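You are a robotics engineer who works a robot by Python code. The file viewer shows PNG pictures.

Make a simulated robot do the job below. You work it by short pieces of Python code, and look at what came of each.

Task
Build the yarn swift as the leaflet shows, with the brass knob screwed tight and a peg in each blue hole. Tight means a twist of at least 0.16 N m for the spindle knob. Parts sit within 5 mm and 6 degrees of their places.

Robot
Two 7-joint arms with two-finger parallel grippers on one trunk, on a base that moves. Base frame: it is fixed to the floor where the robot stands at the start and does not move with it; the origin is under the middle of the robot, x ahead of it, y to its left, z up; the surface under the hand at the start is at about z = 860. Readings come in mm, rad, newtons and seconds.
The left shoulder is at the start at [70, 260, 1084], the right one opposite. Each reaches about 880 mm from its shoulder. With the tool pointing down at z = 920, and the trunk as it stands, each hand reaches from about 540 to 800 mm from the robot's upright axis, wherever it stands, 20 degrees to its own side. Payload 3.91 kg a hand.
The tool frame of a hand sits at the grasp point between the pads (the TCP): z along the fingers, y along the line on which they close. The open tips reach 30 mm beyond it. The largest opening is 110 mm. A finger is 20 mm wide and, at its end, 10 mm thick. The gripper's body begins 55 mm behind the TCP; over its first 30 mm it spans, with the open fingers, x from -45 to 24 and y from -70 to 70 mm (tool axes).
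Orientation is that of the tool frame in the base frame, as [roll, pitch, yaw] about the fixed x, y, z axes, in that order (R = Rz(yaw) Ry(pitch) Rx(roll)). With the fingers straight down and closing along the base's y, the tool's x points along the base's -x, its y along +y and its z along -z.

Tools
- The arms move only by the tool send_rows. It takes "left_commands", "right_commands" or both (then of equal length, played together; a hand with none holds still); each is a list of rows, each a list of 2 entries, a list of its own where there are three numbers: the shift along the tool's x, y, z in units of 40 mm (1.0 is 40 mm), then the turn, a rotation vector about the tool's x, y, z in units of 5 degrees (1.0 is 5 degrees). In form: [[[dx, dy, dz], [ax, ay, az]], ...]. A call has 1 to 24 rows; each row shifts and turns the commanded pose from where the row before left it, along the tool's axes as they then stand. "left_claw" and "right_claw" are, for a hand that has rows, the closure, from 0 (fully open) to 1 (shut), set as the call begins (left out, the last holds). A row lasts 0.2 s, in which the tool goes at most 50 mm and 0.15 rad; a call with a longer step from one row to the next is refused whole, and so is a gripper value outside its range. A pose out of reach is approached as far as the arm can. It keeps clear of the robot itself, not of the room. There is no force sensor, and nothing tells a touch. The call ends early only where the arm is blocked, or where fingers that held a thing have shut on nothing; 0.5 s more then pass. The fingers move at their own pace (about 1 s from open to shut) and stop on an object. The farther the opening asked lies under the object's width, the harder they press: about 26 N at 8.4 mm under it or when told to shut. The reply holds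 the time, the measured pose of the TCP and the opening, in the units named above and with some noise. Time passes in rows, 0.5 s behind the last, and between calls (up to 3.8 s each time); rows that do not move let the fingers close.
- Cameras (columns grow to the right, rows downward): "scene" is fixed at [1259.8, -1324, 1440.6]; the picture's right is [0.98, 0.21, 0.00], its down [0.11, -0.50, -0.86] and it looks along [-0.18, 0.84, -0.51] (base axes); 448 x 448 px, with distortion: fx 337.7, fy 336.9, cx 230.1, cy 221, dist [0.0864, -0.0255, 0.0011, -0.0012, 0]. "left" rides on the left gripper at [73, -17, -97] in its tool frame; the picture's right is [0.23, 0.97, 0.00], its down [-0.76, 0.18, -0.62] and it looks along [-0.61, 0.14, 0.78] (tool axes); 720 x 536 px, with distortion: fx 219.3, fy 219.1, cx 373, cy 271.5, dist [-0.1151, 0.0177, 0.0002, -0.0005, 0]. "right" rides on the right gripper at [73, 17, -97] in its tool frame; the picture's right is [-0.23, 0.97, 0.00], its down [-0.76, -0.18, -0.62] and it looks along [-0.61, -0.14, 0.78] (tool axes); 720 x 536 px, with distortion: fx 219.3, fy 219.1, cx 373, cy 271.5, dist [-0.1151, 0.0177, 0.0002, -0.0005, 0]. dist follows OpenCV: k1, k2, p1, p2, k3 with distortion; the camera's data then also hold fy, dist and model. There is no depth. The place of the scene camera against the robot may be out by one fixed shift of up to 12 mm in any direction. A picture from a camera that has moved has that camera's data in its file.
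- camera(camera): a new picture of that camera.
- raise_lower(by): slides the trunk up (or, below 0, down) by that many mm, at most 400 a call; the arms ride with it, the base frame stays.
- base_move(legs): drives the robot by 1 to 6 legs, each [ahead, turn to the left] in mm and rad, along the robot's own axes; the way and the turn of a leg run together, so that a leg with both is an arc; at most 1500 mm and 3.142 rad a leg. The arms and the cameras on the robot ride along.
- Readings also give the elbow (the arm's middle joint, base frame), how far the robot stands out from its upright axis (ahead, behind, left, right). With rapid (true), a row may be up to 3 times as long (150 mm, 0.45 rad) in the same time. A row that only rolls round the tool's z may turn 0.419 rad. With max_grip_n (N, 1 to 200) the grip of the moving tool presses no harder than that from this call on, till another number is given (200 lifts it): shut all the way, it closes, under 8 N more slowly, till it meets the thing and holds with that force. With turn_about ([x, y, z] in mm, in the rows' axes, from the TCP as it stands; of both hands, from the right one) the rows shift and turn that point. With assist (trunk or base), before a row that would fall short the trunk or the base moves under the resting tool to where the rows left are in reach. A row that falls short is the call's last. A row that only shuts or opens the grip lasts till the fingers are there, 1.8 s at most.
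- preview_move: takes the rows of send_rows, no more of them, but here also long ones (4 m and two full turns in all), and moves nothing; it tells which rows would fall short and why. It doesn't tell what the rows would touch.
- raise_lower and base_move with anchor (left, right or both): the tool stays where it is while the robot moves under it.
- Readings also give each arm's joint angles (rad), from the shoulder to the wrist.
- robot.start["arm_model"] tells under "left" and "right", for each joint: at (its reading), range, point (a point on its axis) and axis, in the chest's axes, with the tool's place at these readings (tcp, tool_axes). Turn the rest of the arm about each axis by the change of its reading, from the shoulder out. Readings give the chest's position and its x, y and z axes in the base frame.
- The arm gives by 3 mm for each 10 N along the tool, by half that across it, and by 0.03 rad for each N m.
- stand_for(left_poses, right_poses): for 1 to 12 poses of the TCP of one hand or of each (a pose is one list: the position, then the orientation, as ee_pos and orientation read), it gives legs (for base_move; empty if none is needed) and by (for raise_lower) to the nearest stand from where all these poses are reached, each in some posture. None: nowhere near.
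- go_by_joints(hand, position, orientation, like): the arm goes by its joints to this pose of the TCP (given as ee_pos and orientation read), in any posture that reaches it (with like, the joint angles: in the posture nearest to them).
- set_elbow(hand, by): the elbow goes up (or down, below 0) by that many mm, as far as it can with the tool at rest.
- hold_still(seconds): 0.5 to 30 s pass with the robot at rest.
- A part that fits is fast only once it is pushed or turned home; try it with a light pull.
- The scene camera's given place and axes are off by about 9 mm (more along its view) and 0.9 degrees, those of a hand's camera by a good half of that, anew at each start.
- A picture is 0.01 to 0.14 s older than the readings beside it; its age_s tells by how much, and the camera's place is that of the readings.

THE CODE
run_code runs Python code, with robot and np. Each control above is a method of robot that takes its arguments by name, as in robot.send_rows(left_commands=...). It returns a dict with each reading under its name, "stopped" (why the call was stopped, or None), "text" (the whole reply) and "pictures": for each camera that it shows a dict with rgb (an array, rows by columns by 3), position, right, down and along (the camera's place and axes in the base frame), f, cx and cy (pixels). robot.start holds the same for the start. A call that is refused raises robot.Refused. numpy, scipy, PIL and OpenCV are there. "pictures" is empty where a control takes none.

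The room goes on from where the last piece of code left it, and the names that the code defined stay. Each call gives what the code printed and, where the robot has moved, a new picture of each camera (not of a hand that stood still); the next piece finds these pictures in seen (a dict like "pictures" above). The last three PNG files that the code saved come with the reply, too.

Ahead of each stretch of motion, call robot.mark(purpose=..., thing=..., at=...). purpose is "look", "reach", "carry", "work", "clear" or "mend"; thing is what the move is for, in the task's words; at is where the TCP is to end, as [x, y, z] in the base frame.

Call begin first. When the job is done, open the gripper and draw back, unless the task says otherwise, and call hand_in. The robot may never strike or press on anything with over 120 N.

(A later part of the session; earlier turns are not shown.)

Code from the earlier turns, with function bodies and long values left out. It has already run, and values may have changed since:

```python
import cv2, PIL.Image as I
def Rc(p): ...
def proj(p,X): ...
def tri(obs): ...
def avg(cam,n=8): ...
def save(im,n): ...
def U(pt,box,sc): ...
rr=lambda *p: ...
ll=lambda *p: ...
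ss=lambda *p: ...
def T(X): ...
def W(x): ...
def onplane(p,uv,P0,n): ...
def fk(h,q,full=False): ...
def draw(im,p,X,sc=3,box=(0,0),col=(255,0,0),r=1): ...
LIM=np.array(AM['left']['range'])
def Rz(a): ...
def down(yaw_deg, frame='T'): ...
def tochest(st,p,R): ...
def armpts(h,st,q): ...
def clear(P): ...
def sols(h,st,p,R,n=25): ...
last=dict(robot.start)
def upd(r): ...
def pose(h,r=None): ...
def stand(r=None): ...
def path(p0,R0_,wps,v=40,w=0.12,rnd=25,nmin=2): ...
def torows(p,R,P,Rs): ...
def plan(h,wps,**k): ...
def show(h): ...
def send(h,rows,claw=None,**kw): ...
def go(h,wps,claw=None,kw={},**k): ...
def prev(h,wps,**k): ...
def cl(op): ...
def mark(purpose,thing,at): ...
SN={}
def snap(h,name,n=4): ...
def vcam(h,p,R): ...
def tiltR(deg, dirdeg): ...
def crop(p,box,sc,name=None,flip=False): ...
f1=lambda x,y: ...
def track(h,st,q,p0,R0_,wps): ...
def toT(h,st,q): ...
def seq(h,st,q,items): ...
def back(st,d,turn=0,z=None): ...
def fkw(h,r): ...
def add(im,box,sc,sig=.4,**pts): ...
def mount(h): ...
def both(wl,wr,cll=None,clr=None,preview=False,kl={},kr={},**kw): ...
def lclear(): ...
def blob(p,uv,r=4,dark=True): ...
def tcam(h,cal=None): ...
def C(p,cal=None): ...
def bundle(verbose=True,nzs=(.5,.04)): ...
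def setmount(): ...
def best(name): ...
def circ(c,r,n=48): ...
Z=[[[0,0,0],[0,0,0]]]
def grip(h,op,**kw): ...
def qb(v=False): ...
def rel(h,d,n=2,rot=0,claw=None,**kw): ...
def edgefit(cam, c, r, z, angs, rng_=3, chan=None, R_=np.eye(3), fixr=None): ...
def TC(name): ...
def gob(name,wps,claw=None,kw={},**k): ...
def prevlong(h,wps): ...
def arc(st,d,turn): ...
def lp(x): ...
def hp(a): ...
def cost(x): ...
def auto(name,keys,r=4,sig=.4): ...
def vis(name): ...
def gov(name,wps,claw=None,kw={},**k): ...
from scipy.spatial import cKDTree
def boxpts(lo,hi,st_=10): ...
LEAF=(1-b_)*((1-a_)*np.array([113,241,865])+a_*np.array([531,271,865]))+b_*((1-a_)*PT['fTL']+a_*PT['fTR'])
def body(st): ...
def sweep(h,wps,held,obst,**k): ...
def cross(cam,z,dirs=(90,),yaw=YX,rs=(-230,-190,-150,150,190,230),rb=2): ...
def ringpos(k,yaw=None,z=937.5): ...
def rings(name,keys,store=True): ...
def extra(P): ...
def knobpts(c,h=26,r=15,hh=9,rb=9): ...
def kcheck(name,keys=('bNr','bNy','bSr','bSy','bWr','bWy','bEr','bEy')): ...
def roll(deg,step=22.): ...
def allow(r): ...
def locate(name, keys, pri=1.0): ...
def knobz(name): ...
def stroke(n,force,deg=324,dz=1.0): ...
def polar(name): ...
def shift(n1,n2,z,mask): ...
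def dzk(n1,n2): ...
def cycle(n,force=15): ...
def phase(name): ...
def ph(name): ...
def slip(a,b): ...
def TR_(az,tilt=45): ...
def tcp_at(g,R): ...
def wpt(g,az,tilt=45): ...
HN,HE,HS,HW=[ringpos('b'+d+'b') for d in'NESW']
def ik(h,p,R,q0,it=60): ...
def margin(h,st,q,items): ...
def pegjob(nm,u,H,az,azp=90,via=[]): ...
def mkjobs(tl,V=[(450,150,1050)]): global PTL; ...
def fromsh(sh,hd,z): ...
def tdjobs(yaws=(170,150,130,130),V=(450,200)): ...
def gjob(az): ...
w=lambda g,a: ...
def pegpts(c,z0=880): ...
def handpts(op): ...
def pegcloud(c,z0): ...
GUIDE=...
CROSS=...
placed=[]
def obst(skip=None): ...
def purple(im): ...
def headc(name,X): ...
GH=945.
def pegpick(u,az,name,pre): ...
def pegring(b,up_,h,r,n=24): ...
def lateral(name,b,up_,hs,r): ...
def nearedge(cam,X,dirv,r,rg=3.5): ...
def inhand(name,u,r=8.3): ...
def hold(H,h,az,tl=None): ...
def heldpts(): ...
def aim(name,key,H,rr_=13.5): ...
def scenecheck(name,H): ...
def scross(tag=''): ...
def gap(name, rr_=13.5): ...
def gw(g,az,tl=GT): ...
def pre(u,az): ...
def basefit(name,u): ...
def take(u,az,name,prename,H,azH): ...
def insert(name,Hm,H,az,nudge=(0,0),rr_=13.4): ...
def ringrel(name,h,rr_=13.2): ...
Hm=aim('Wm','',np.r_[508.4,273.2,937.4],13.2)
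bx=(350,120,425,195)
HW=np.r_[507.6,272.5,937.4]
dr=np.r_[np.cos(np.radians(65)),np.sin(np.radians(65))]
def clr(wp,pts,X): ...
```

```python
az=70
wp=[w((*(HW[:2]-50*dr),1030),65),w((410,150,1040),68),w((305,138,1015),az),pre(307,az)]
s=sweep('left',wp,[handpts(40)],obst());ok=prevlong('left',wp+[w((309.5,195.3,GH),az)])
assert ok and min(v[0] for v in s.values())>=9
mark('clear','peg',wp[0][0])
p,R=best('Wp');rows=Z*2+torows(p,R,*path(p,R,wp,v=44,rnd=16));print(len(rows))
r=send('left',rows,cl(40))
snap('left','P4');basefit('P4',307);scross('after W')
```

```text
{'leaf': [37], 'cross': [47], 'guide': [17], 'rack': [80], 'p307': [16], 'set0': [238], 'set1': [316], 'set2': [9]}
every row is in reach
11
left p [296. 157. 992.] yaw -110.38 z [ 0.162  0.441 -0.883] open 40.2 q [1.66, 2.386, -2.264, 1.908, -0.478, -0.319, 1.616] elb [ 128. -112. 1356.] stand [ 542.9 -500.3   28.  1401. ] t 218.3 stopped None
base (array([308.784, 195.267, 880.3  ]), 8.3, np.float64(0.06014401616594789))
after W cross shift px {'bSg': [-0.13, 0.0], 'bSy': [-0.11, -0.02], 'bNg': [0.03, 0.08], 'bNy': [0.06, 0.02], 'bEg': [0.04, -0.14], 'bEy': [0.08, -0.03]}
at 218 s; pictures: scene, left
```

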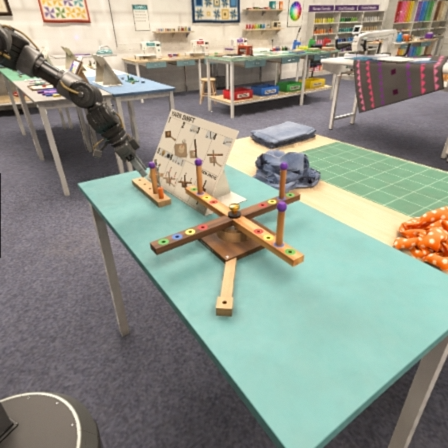

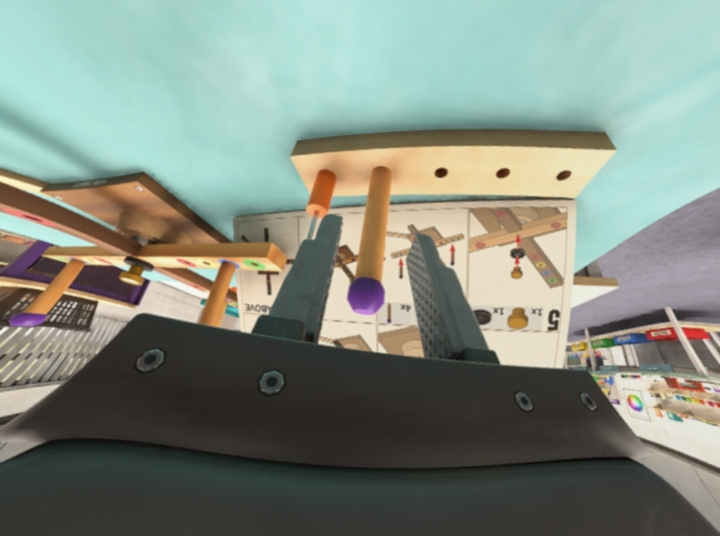

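```python
print(HS)
g=w((309.2,195.3,GH),70);l=(g[0]+[0,0,32],g[1])
for azS in (20,30,40,50):
    wp=[g,l,hold([305,140,925],0,68),hold([400,90,950],0,58),hold([600,70,978],0,azS+5),hold(HS,45,azS),hold(HS,28,azS),hold(HS,-5,azS)]
    print(azS);prevlong('left',wp)
```

```text
[701.228  87.5   937.5  ]
20
every row is in reach
30
every row is in reach
40
every row is in reach
50
every row is in reach
at 218 s; pictures: scene
```

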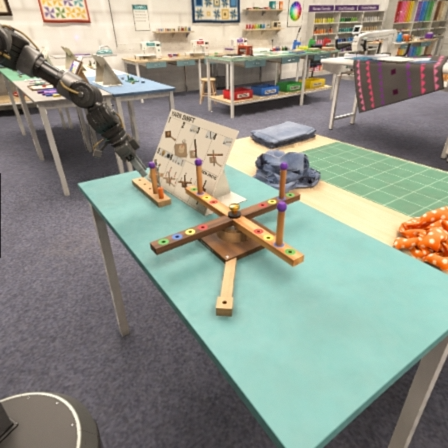

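```python
for azS in (20,30,40,50,60):
    wp=[g,l,hold([305,140,925],0,68),hold([400,90,950],0,62),hold([600,70,978],0,azS+3),hold(HS,45,azS),hold(HS,28,azS),hold(HS,-5,azS)]
    try: print(azS,margin('left',stand(),np.array(last['left_joints']) if 'left_joints' in last else None,[('a',wp)]))
    except Exception as e: print(e,[k for k in last]);break
mark('reach','peg',g[0])
pb,pu=take(307,70,'S','P4',HS,40)
bx=(335,95,435,215);im=crop(SN['Sl'],bx,8);draw(im,TC('Sl'),np.r_[pegring(pb,pu,0,8.3),pegring(pb,pu,-15,4)],8,bx);save(np.hstack([crop(SN['Sg'],bx,8),im]),'a.png')
```

```text
'NoneType' object is not subscriptable ['stopped', 'text', 'time_s', 'left_ee_pos', 'left_orientation', 'left_opening', 'left_joint angles', 'left_elbow', 'right_ee_pos', 'right_orientation', 'right_opening', 'right_joint angles', 'right_elbow', 'trunk travel left (down, up)', 'robot x, y, heading', 'stands out', 'chest position', 'chest axes', 'pictures', 'arm_model', "right joints allow a turn about the tool's z of", 'cut short', "left joints allow a turn about the tool's z of", 'stopped in row 4 (left hand)']
base (array([308.784, 195.267, 880.3  ]), 8.3, np.float64(0.06014401616594789))
left p [305.3 188.9 961.3] yaw -109.98 z [ 0.159  0.441 -0.883] open 40.2 q [1.768, 2.302, -2.358, 1.775, -0.457, -0.307, 1.611] elb [ 144.  -83. 1331.] stand [ 543.  -499.6   28.  1401. ] t 219.6 stopped None
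base (array([309.237, 196.076, 880.3  ]), 8.3, np.float64(0.1033696553905159))
off [ 0.261 -0.217 19.401]
left p [305.1 188.6 961. ] yaw -109.98 z [ 0.159  0.441 -0.883] open 17.7 q [1.768, 2.302, -2.36, 1.773, -0.457, -0.305, 1.611] elb [ 144.  -83. 1331.] stand [ 542.9 -500.    28.  1401. ] t 220.8 stopped None
left p [304.3 188.5 994.5] yaw -109.75 z [ 0.158  0.442 -0.883] open 17.6 q [1.677, 2.311, -2.244, 1.838, -0.51, -0.3, 1.665] elb [ 137.  -86. 1353.] stand [ 542.9 -500.    28.  1401. ] t 222.4 stopped None
base [309.278 196.162 880.3  ] rack hole [308.195 195.471 880.3  ]
shoulder in tool [30.095 -0.57  76.452] axis [-0.47   0.    -0.883] lat [[-0.05, 4.82], [-0.03, 4.68]] near [8.25 8.32] pin near 6.13
at 222 s; pictures: scene, left, a.png
```

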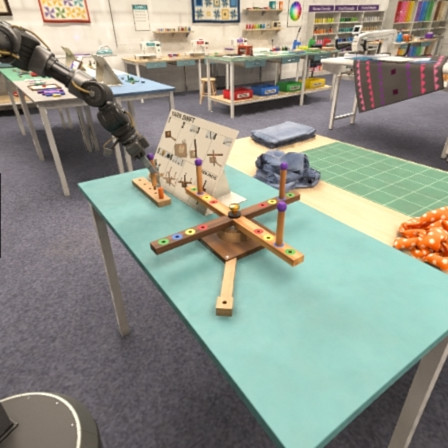

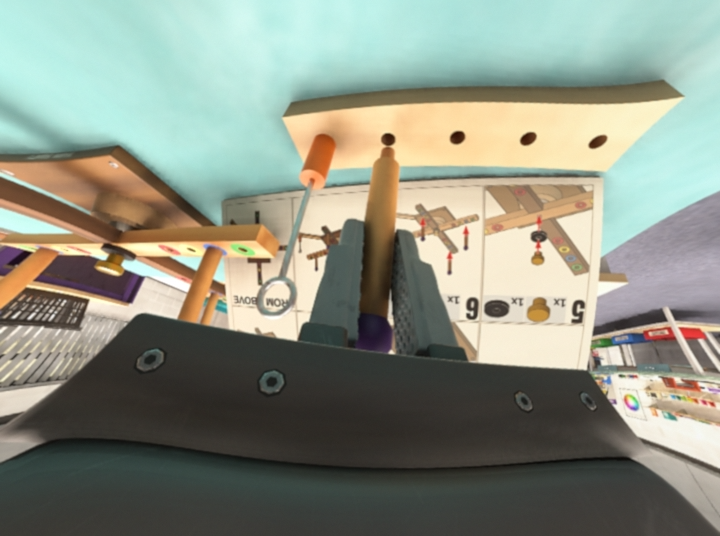

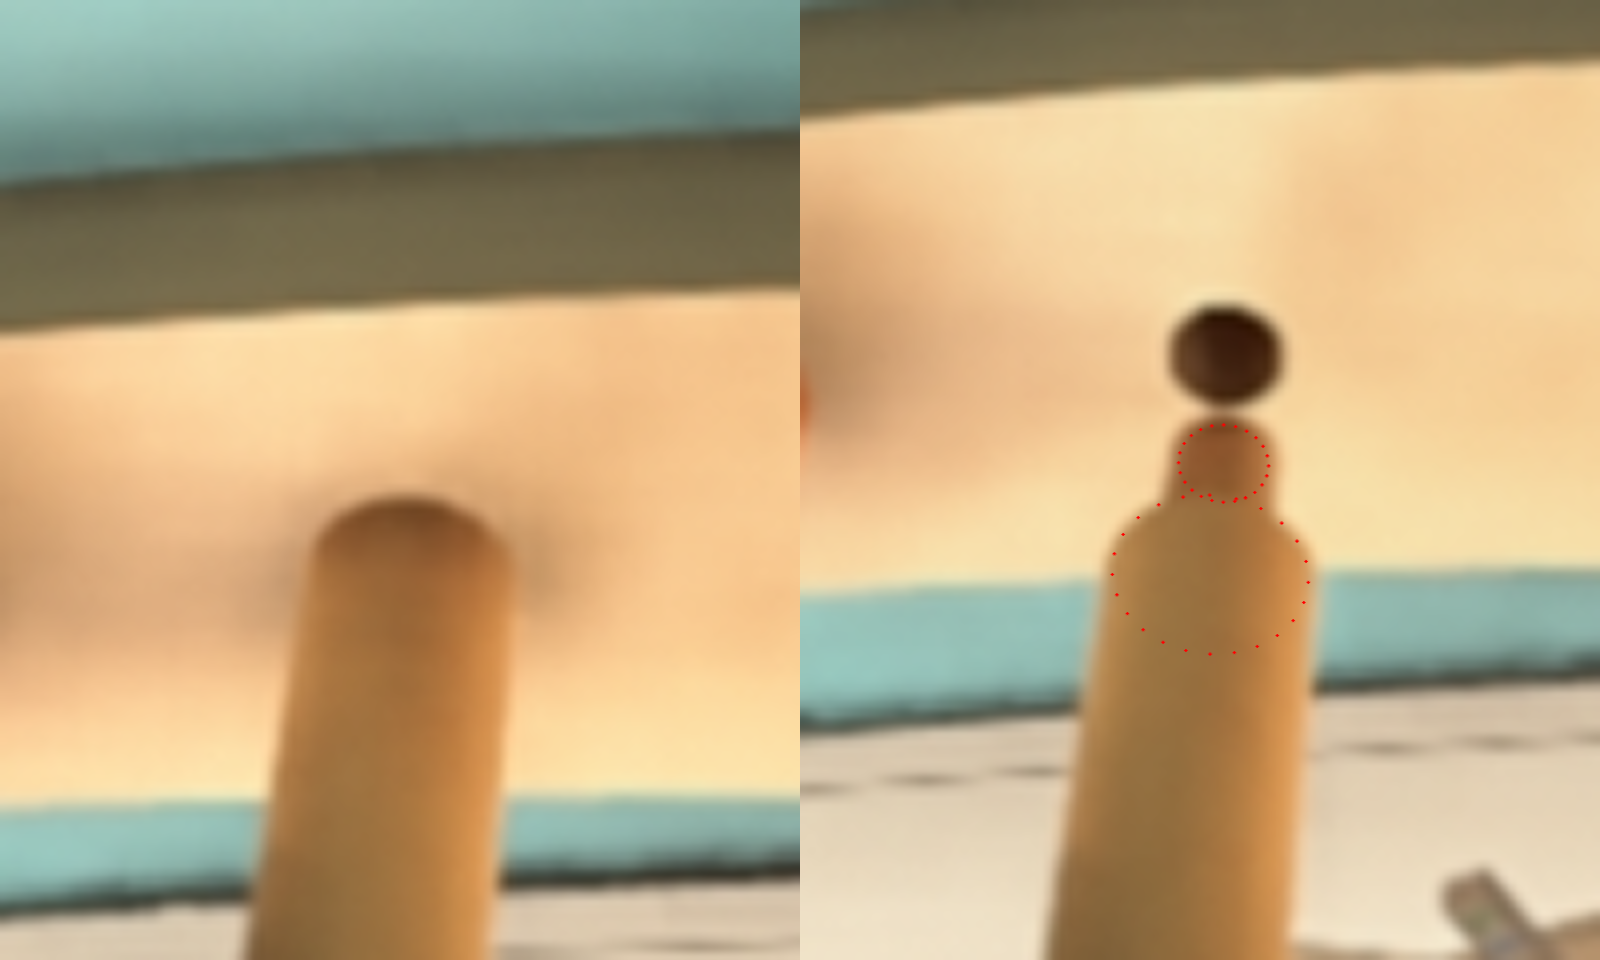

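```python
for azS in (20,30,40,50,60):
    wp=[hold([305,140,925],0,68),hold([400,95,950],0,62),hold([600,80,978],0,azS+3),hold(HS,45,azS),hold(HS,28,azS)]
    print(azS,margin('left',stand(),np.array(last['left_joint angles']),[('a',wp+[hold(HS,-5,azS)])]))
    seq('left',stand(),np.array(last['left_joint angles']),[('a',wp),('b',[hold(HS,-5,azS)])])
    sweep('left',wp,[handpts(18),heldpts()],obst())
print(LIM)
```

```text
20 (np.float64(0.15), ('a', 4))
   a 289 [ 1.18  1.46 -1.67  2.21 -0.71 -0.53  1.92]
   b 361 [ 1.09  1.43 -1.7   2.15 -0.57 -0.56  1.83]
{'leaf': [89, 66], 'cross': [78, 13], 'guide': [13, 24], 'rack': [84, 19], 'set0': [311, 356], 'set1': [235, 244], 'set2': [135, 161]}
30 (np.float64(0.12), ('a', 4))
   a 289 [ 1.18  1.42 -1.65  2.24 -0.81 -0.65  2.17]
   b 364 [ 1.09  1.39 -1.68  2.18 -0.65 -0.68  2.06]
{'leaf': [89, 65], 'cross': [78, 13], 'guide': [13, 24], 'rack': [84, 19], 'set0': [319, 356], 'set1': [238, 244], 'set2': [141, 161]}
40 (np.float64(0.09), ('a', 4))
   a 289 [ 1.2   1.35 -1.64  2.27 -0.97 -0.75  2.48]
   b 359 [ 1.11  1.33 -1.68  2.2  -0.79 -0.79  2.35]
{'leaf': [89, 65], 'cross': [78, 13], 'guide': [13, 24], 'rack': [84, 19], 'set0': [329, 356], 'set1': [241, 244], 'set2': [149, 161]}
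50 (np.float64(0.06), ('a', 4))
   a 289 [ 1.3   1.26 -1.74  2.28 -1.15 -0.81  2.85]
   b 357 [ 1.22  1.25 -1.78  2.21 -0.97 -0.86  2.71]
{'leaf': [89, 65], 'cross': [78, 13], 'guide': [13, 24], 'rack': [84, 19], 'set0': [341, 356], 'set1': [242, 244], 'set2': [152, 161]}
60 (-1, ('a', [586.0, 74.0, 1058.0], [1.05, 1.59, -1.65, 2.48, -1.03, -0.93, 2.88]))
   a FAIL [ 580.   74. 1057.] [ 1.045  1.618 -1.669  2.477 -0.97  -0.934  2.823]
{'leaf': [89, 65], 'cross': [78, 13], 'guide': [13, 24], 'rack': [84, 19], 'set0': [346, 356], 'set1': [239, 244], 'set2': [153, 161]}
[[-1.152  2.967]
 [-0.401  2.566]
 [-2.566  2.566]
 [ 0.035  2.513]
 [-1.466  1.466]
 [-2.007  2.007]
 [-3.002  3.002]]
at 222 s; pictures: none, as the robot has not moved
```

```python
azS=35
wp=[hold([305,140,925],0,68),hold([400,100,950],0,60),hold([600,88,980],0,azS+3),hold(HS,45,azS),hold(HS,26,azS)]
s=sweep('left',wp,[handpts(18),heldpts()],obst());assert prevlong('left',wp+[hold(HS,-5,azS)]) and min(min(v) for v in s.values())>=9
mark('carry','peg',hold(HS,0,azS)[0])
r=gob('Sl',wp,v=40,rnd=16)
Hm=aim('Sh','',HS,13.5);scenecheck('Sh',HS)
```

```text
{'leaf': [89, 65], 'cross': [76, 11], 'guide': [13, 24], 'rack': [84, 19], 'set0': [324, 356], 'set1': [240, 244], 'set2': [138, 155]}
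every row is in reach
left p [ 692.3   85.1 1045.2] yaw -145.05 z [ 0.384  0.271 -0.883] open 17.6 q [1.613, 1.361, -2.161, 2.255, -0.752, -0.7, 2.32] elb [ 405.  133. 1386.] stand [ 542.4 -499.9   28.  1401.2] t 225.7 stopped None
hole [701.42  86.92 937.5 ] 0.05 tip [700.9   89.01 948.91] shoulder h 26.41 axis [ 0.001 -0.002  1.   ] err [-0.51  2.08 11.41] inhand 8.4 [1.09 0.38]
at 226 s; pictures: scene, left, a.png, b.png
```

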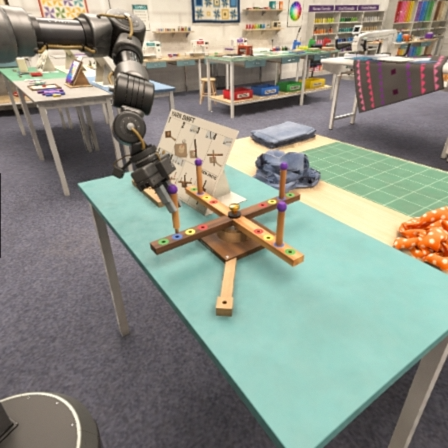

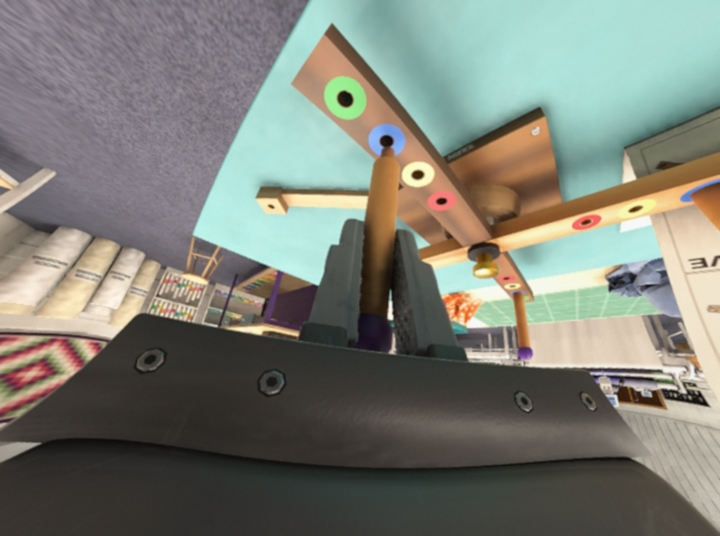

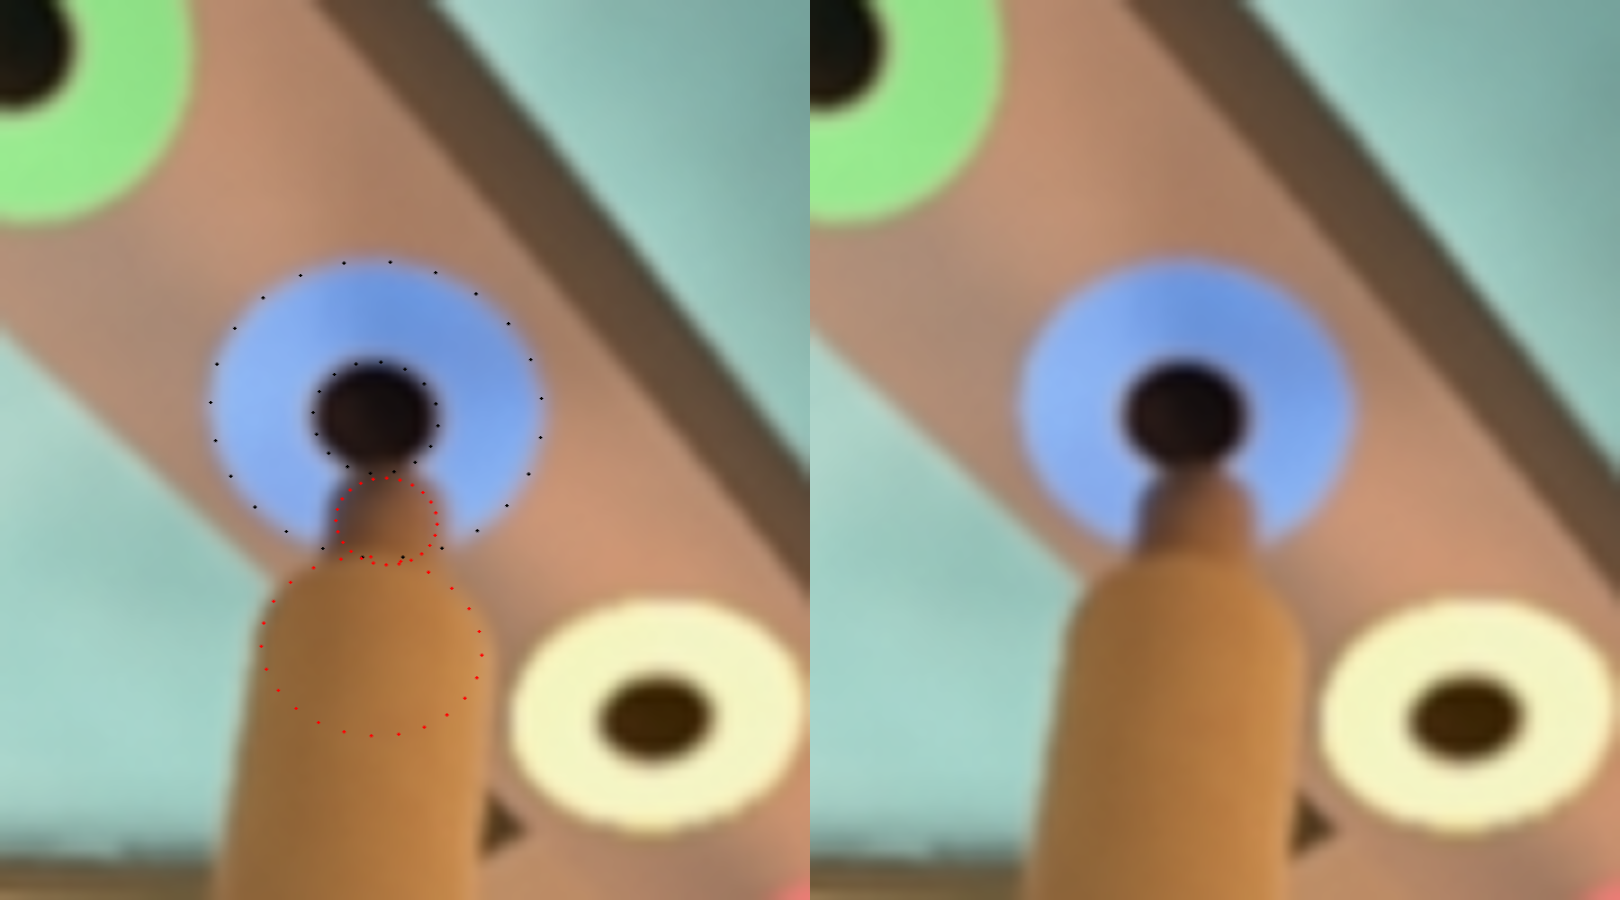

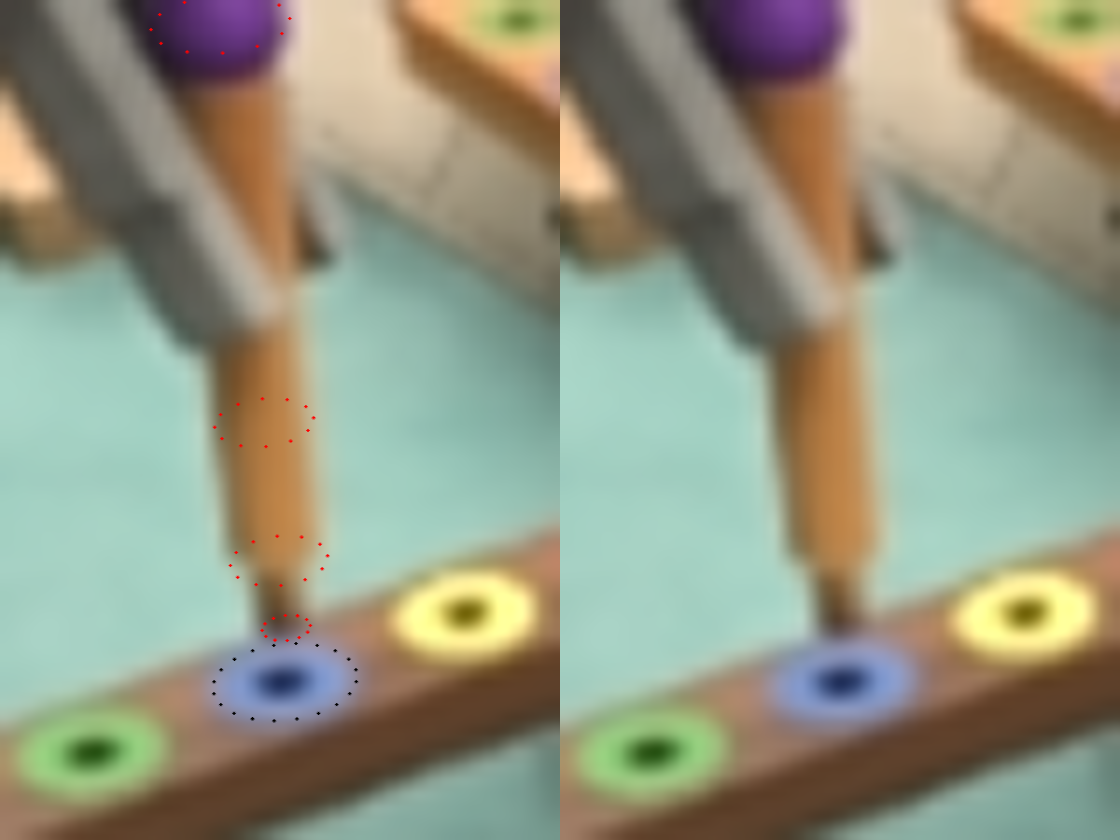

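```python
r=gov('Sh',[hold(Hm,21,azS),hold(Hm,16.5,azS)],v=5,rnd=0)
Hm2=aim('Sj','',Hm,13.5);scenecheck('Sj',HS)
for h in (15,16,17): print(h,ringrel('Sj',h,13.5))
```

```text
left p [ 693.9   83.1 1036.3] yaw -145.0 z [ 0.385  0.271 -0.882] open 17.6 q [1.576, 1.349, -2.166, 2.241, -0.703, -0.717, 2.295] elb [ 409.  134. 1383.] stand [ 542.8 -499.9   28.  1401.2] t 227.0 stopped None
hole [701.45  85.72 937.5 ] 0.04 tip [702.11  86.2  938.18] shoulder h 15.68 axis [ 0.001 -0.003  1.   ] err [0.66 0.48 0.68] inhand 8.35 [0.29 1.5 ]
15 [-103.09    1.2     0.  ]
16 [-103.41    0.6     0.  ]
17 [-102.52    0.      0.2 ]
at 227 s; pictures: scene, left, a.png, b.png
```

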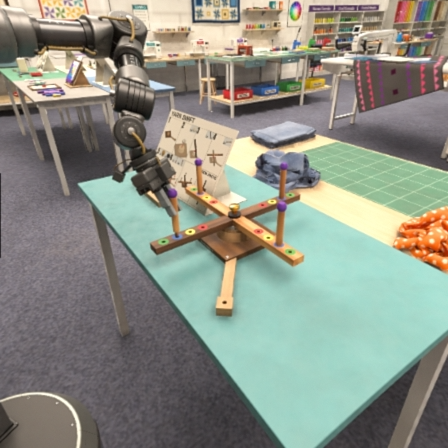

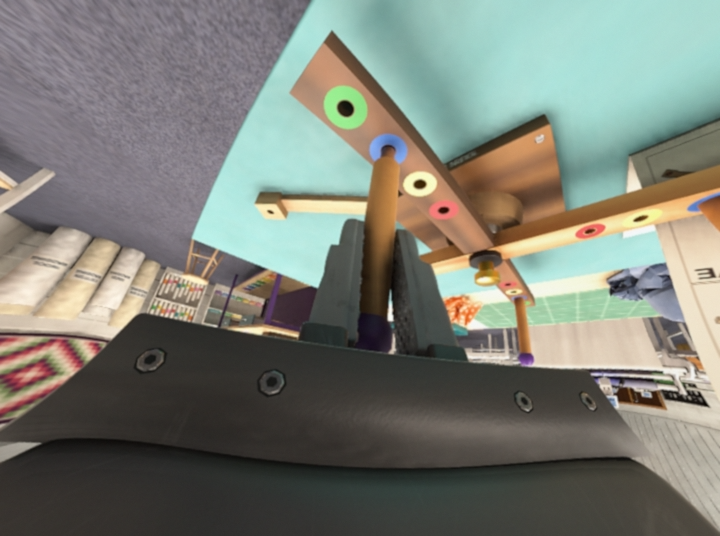

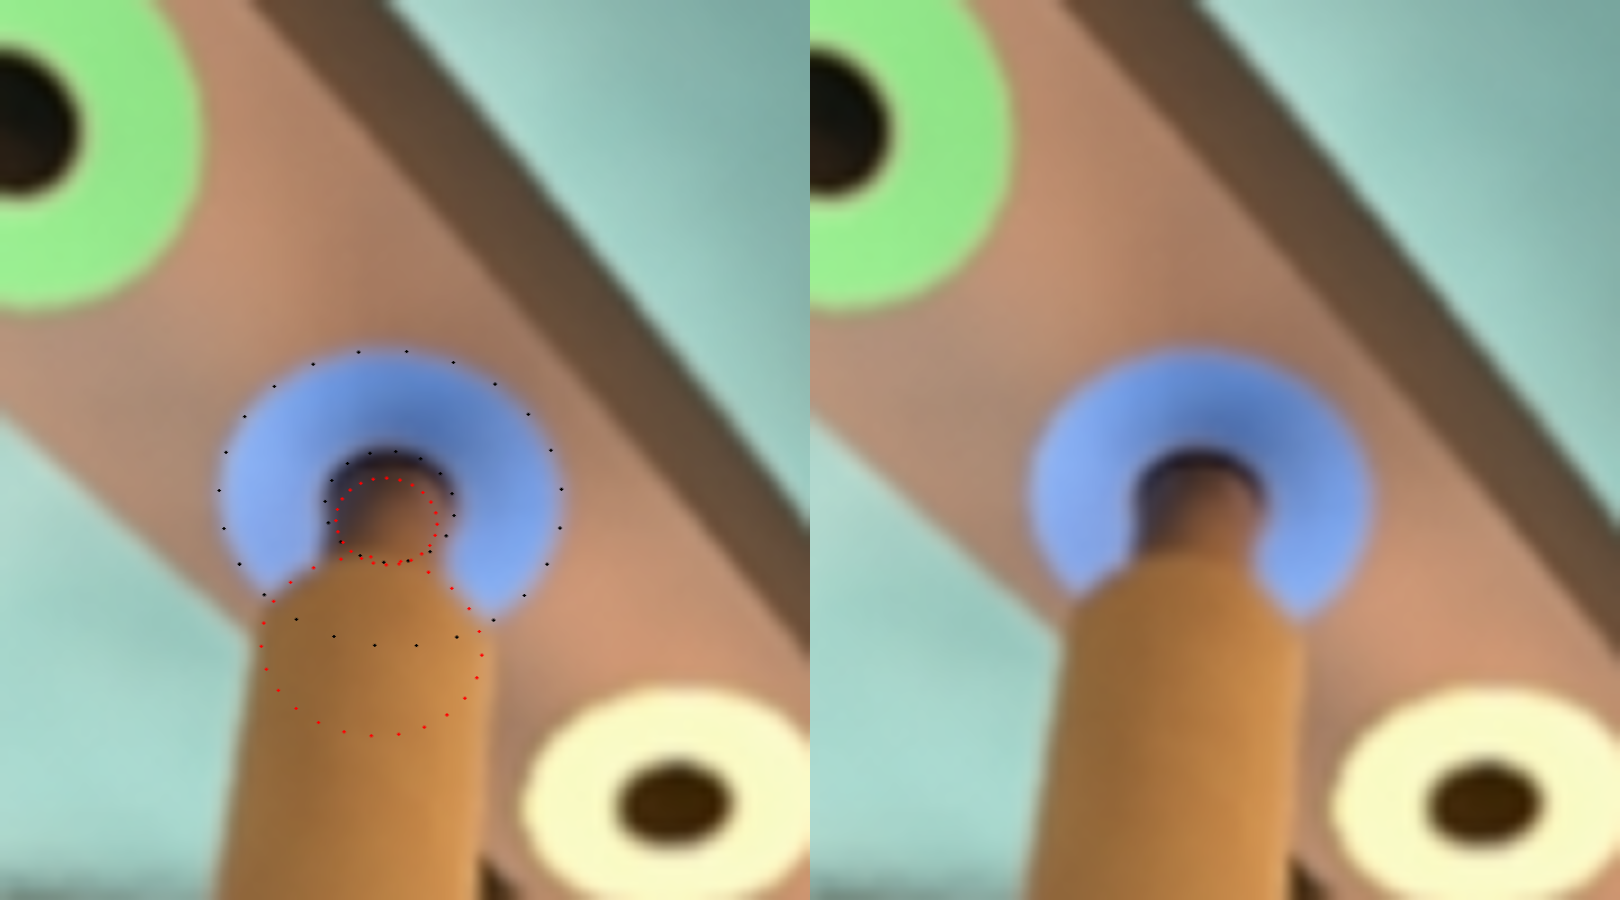

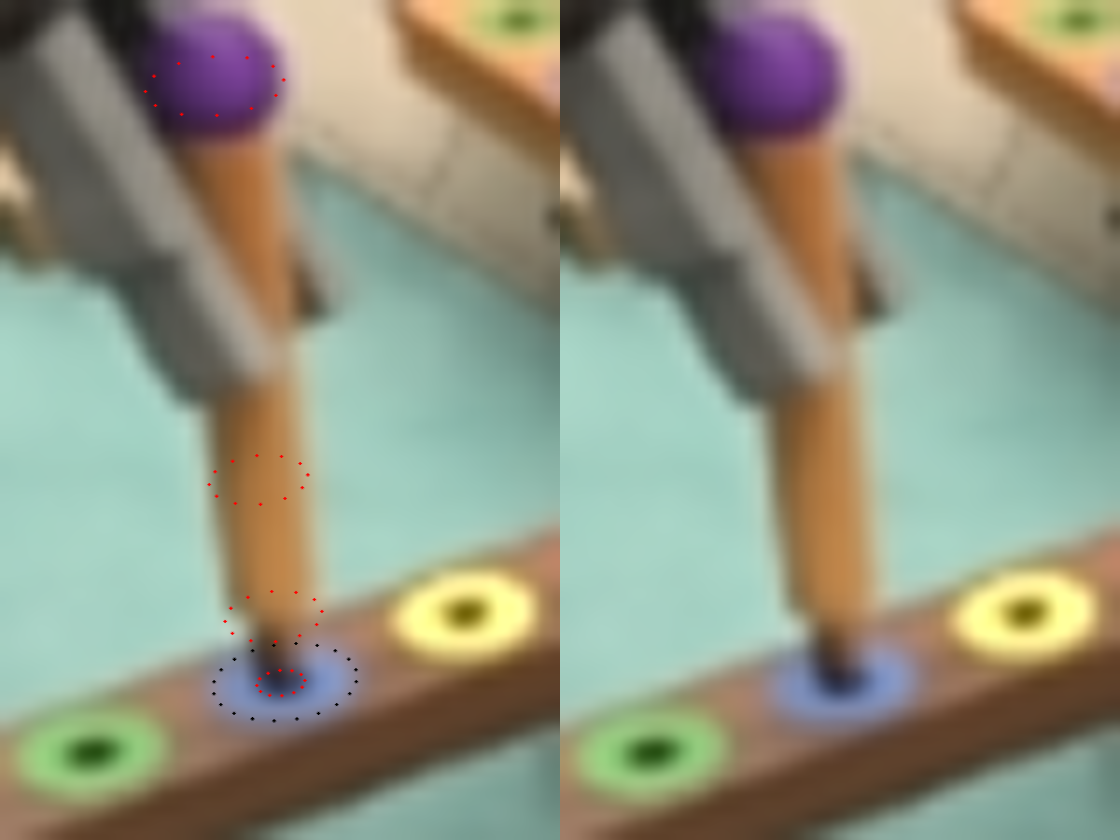

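```python
r=rel('left',(-.15,0,-7),3)
Hm3=aim('Si','',Hm2,13.5);g_=gap('Si',13.5);t,R=best('Si');h=(t+R@pb)[2]-HS[2];print(g_,h)
if g_<12.5 and abs(g_-h)<3:
    mark('work','peg',hold(Hm3,0,azS)[0])
    r=rel('left',(0,0,-(g_+h)/2-4),4);snap('left','Sp');g_=gap('Sp',13.5)
    bx=(350,120,425,195);save(np.hstack([crop(SN['S'+k],bx,8) for k in'ip']),'a.png')
```

```text
left p [ 694.4   81.6 1029. ] yaw -145.0 z [ 0.385  0.274 -0.881] open 17.6 q [1.55, 1.342, -2.169, 2.231, -0.668, -0.733, 2.276] elb [ 409.  135. 1378.] stand [ 543.1 -499.8   28.  1401.2] t 227.9 stopped None
hole [699.61  84.58 937.5 ] 0.19 tip [701.85  86.66 932.43] shoulder h 9.93 axis [-0.002 -0.005  1.   ] err [ 2.24  2.09 -5.07] inhand 8.44 [0.29 0.53]
Si gap 13.75 shoulder z 947.7 edge 8.44
13.75 10.209746078366152
at 228 s; pictures: scene, left, a.png
```

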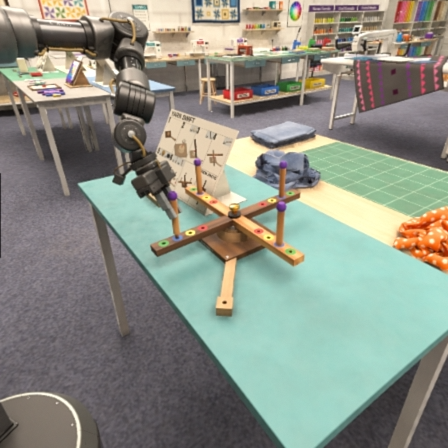

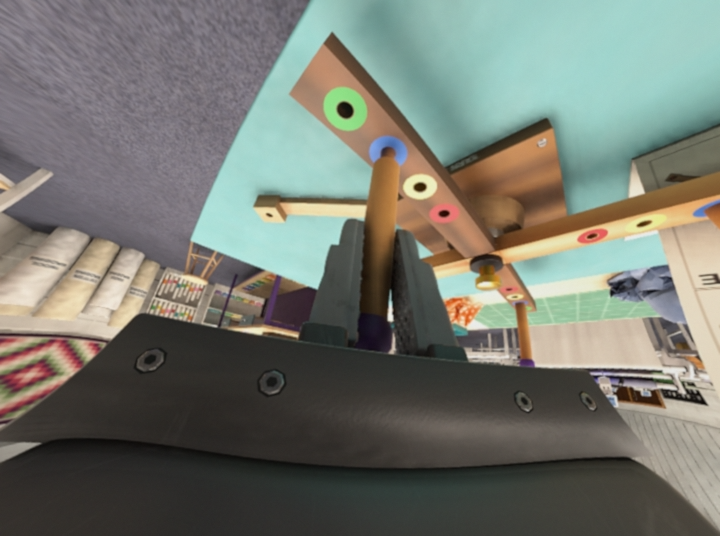

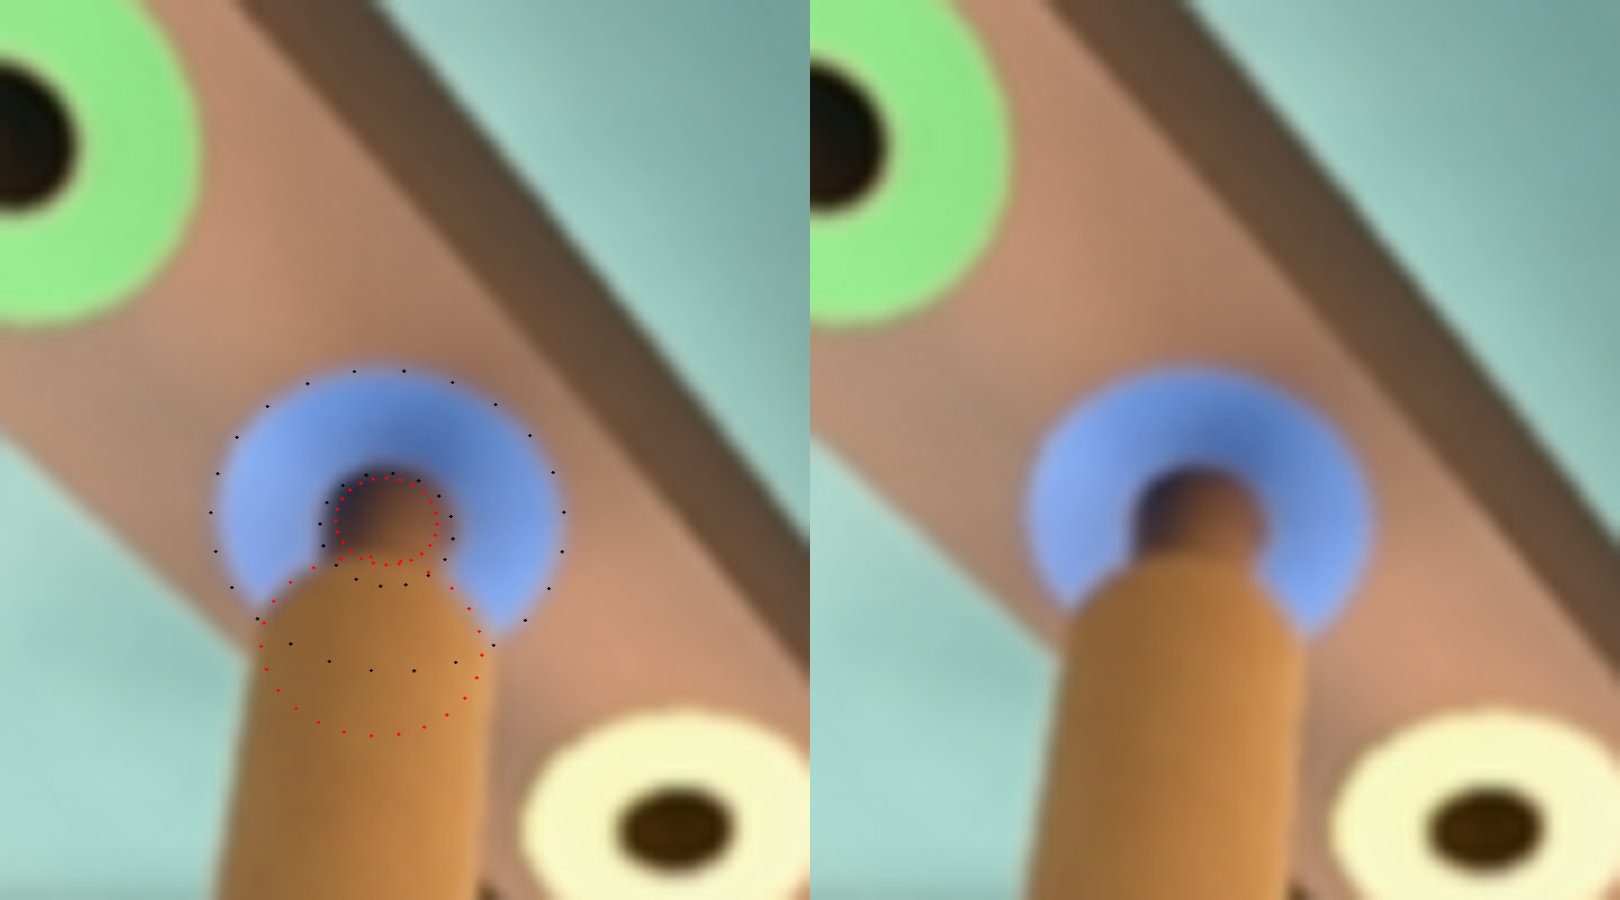

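```python
def ringrel(name,h,rr_=13.2,pb_=None,pu_=None):
    b_=pb if pb_ is None else pb_;u_=pu if pu_ is None else pu_
    tc=TC(name);y=np.array([0,1.,0]);x=np.cross(y,u_);x*=np.sign(x[0]);im=tc['rgb'].astype(np.float32);bl=im[...,2]-im[...,0]
    a=np.radians(np.r_[-110:111:5])[:,None]
    def f(q):
        v=[]
        for r_ in(rr_-.8,rr_+.8):
            uv=proj(tc,b_-h*u_+q[0]*x+q[1]*y+r_*(np.cos(a)*x+np.sin(a)*y)).astype(np.float32);v.append(cv2.remap(bl,uv[None,:,0],uv[None,:,1],cv2.INTER_CUBIC).mean())
        return v[1]-v[0]
    b=min((f((i,j)),i,j) for i in np.arange(-4,4,.1) for j in np.arange(-2,2,.1))
    return np.round(b,2)
for h in (13,14,14.5,15,16): print(h,ringrel('Si',h,13.5))
scenecheck('Si',HS)
bx=(372,136,404,168)
def enh(im): 
    return np.clip((im.astype(float)/255)**.7*300,0,255).astype(np.uint8)
save(np.vstack([np.hstack([enh(crop(SN[k],bx,16)) for k in('Sl','Sj','Si')]),np.hstack([enh(crop(SN[k],bx,16)) for k in('Wi','Wm','Ni' if 'Ni' in SN else 'Ei')])]),'a.png')
```

```text
13 [-101.81    1.      0.  ]
14 [-101.46    0.3     0.1 ]
14.5 [-101.2    0.     0.1]
15 [-101.03   -0.3     0.3 ]
16 [-99.93  -0.9    0.3 ]
at 228 s; pictures: b.png, a.png
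```

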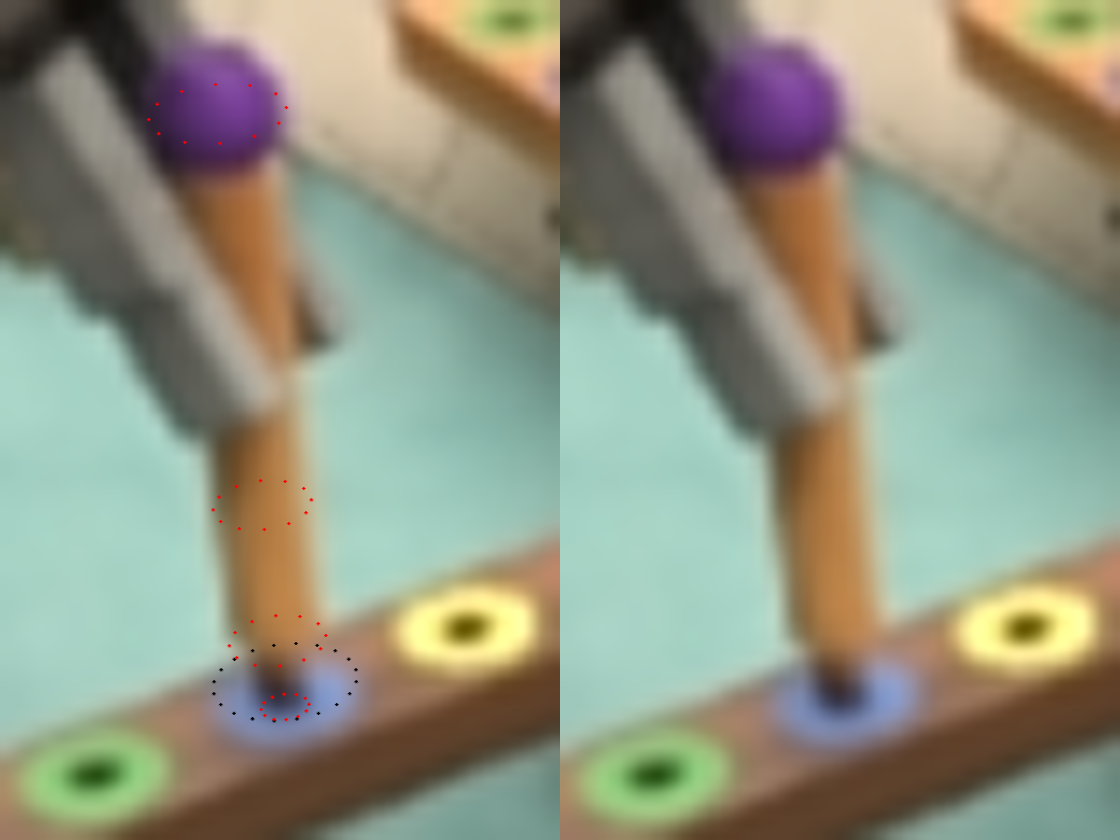

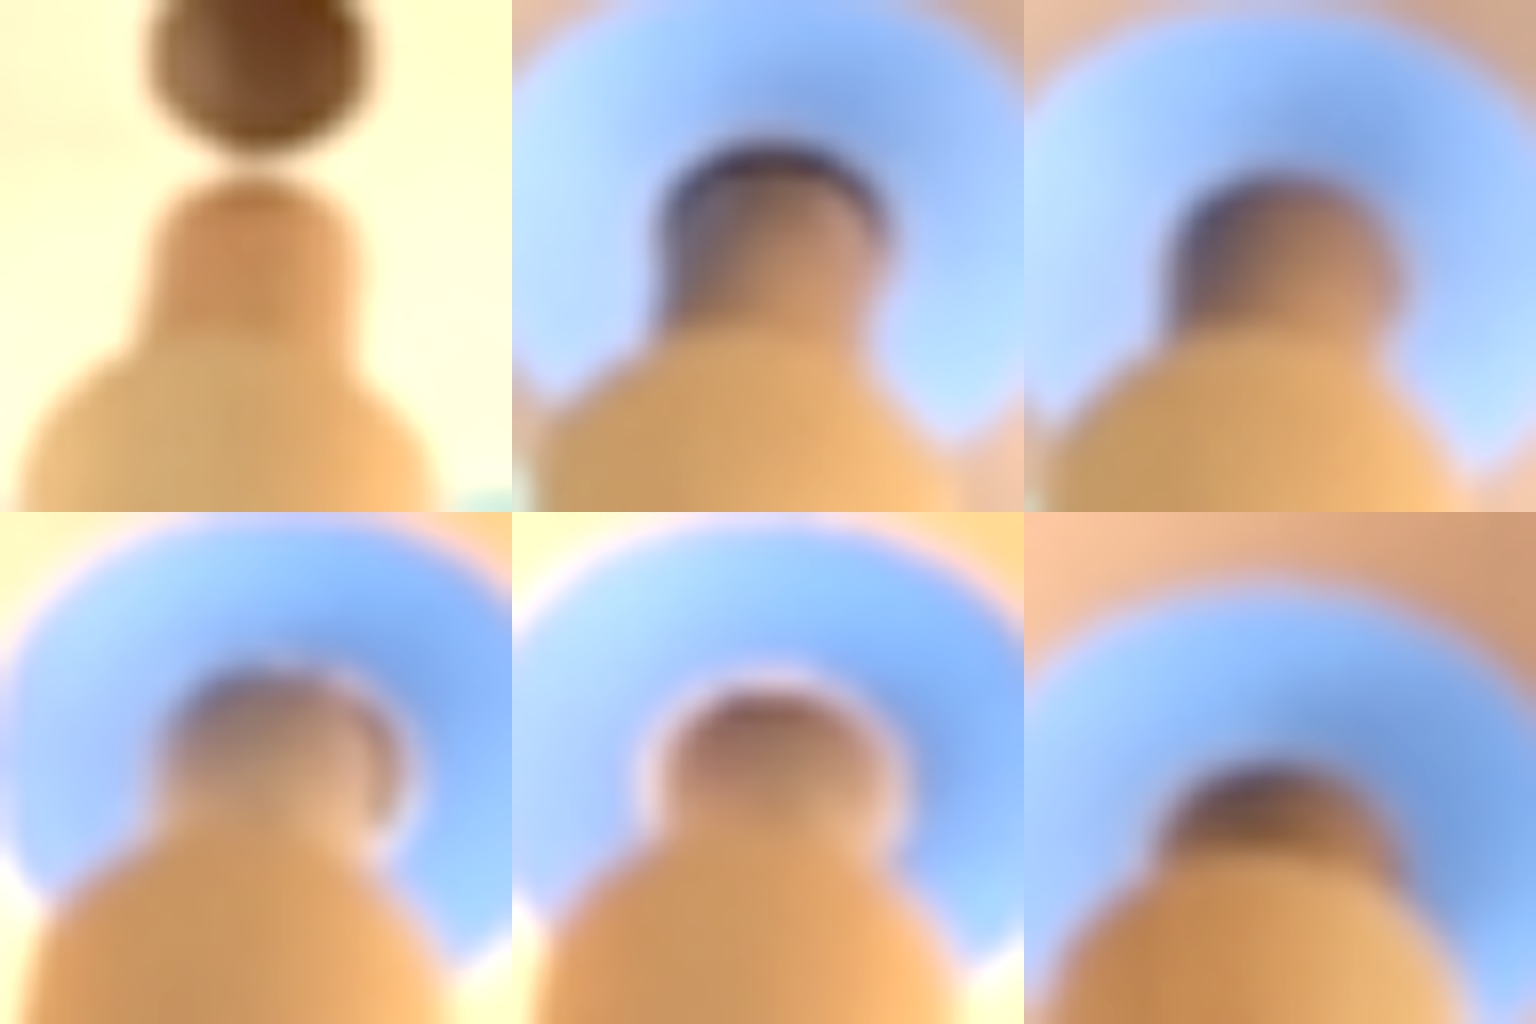

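```python
mark('mend','peg',hold(HS,0,azS)[0])
r=rel('left',(.3,1.0,1.0),2)
Hm3=aim('Sk','',Hm2,13.5);g_=gap('Sk',13.5);t,R=best('Sk');h=(t+R@pb)[2]-HS[2];print(g_,h)
for hh in (11,13,14,15): print(hh,ringrel('Sk',hh,13.5))
```

```text
left p [ 693.5   82.  1030. ] yaw -145.0 z [ 0.385  0.271 -0.882] open 17.6 q [1.553, 1.344, -2.168, 2.231, -0.674, -0.726, 2.278] elb [ 410.  133. 1380.] stand [ 543.  -499.8   28.  1401.1] t 228.7 stopped None
hole [700.42  86.   937.5 ] 0.04 tip [700.78  86.03 933.05] shoulder h 10.55 axis [ 0.001 -0.003  1.   ] err [ 0.36  0.02 -4.45] inhand 8.47 [0.34 0.4 ]
Sk gap 10.75 shoulder z 948.4 edge 8.47
10.75 10.887414457105251
11 [-103.49    0.      0.2 ]
13 [-101.79   -1.2     0.5 ]
14 [-100.5   -2.     0.6]
15 [-98.76  -2.6    0.7 ]
at 229 s; pictures: scene, a.png
```

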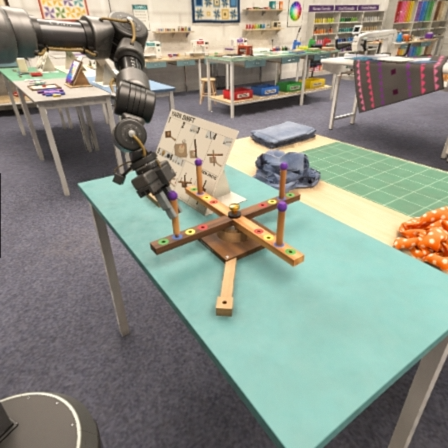

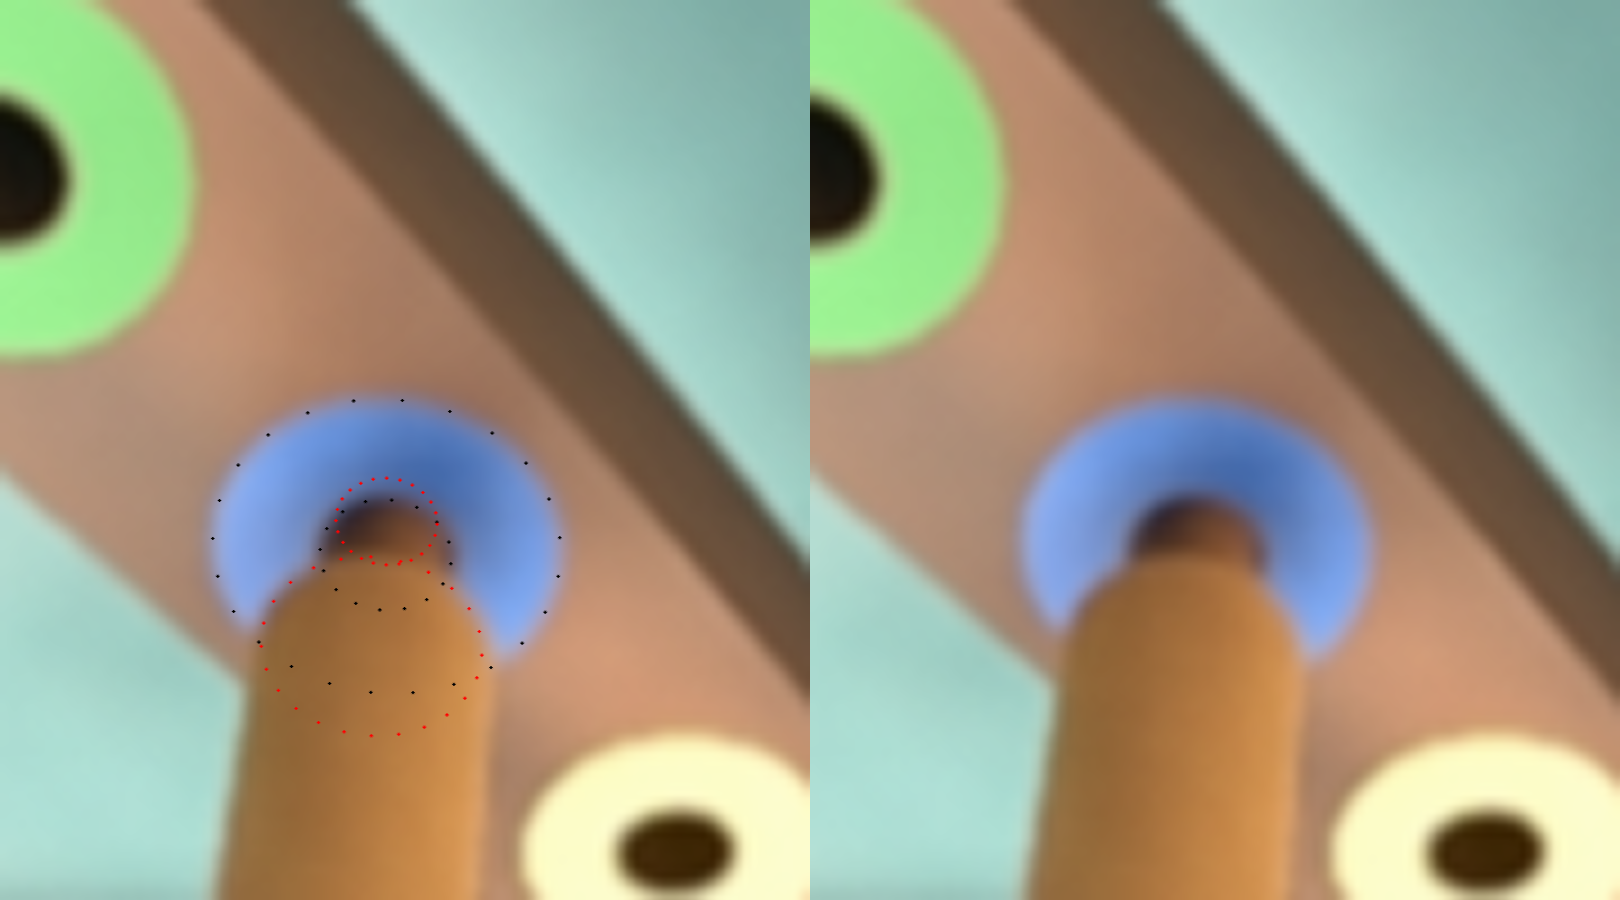

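```python
mark('work','peg',hold(Hm3,0,azS)[0])
r=rel('left',(-.5,.3,-14.8),4);snap('left','Sp');g_=gap('Sp',13.5)
bx=(350,120,425,195);save(np.hstack([crop(SN['S'+k],bx,8) for k in'kp']),'a.png')
```

```text
left p [ 691.9   81.7 1014.5] yaw -144.71 z [ 0.389  0.27  -0.881] open 17.6 q [1.433, 1.344, -2.093, 2.196, -0.606, -0.731, 2.215] elb [ 411.  135. 1370.] stand [ 542.8 -500.    28.  1401.9] t 230.1 stopped None
Sp gap -1.5 shoulder z 932.5 edge 8.07
at 230 s; pictures: scene, left, a.png
```

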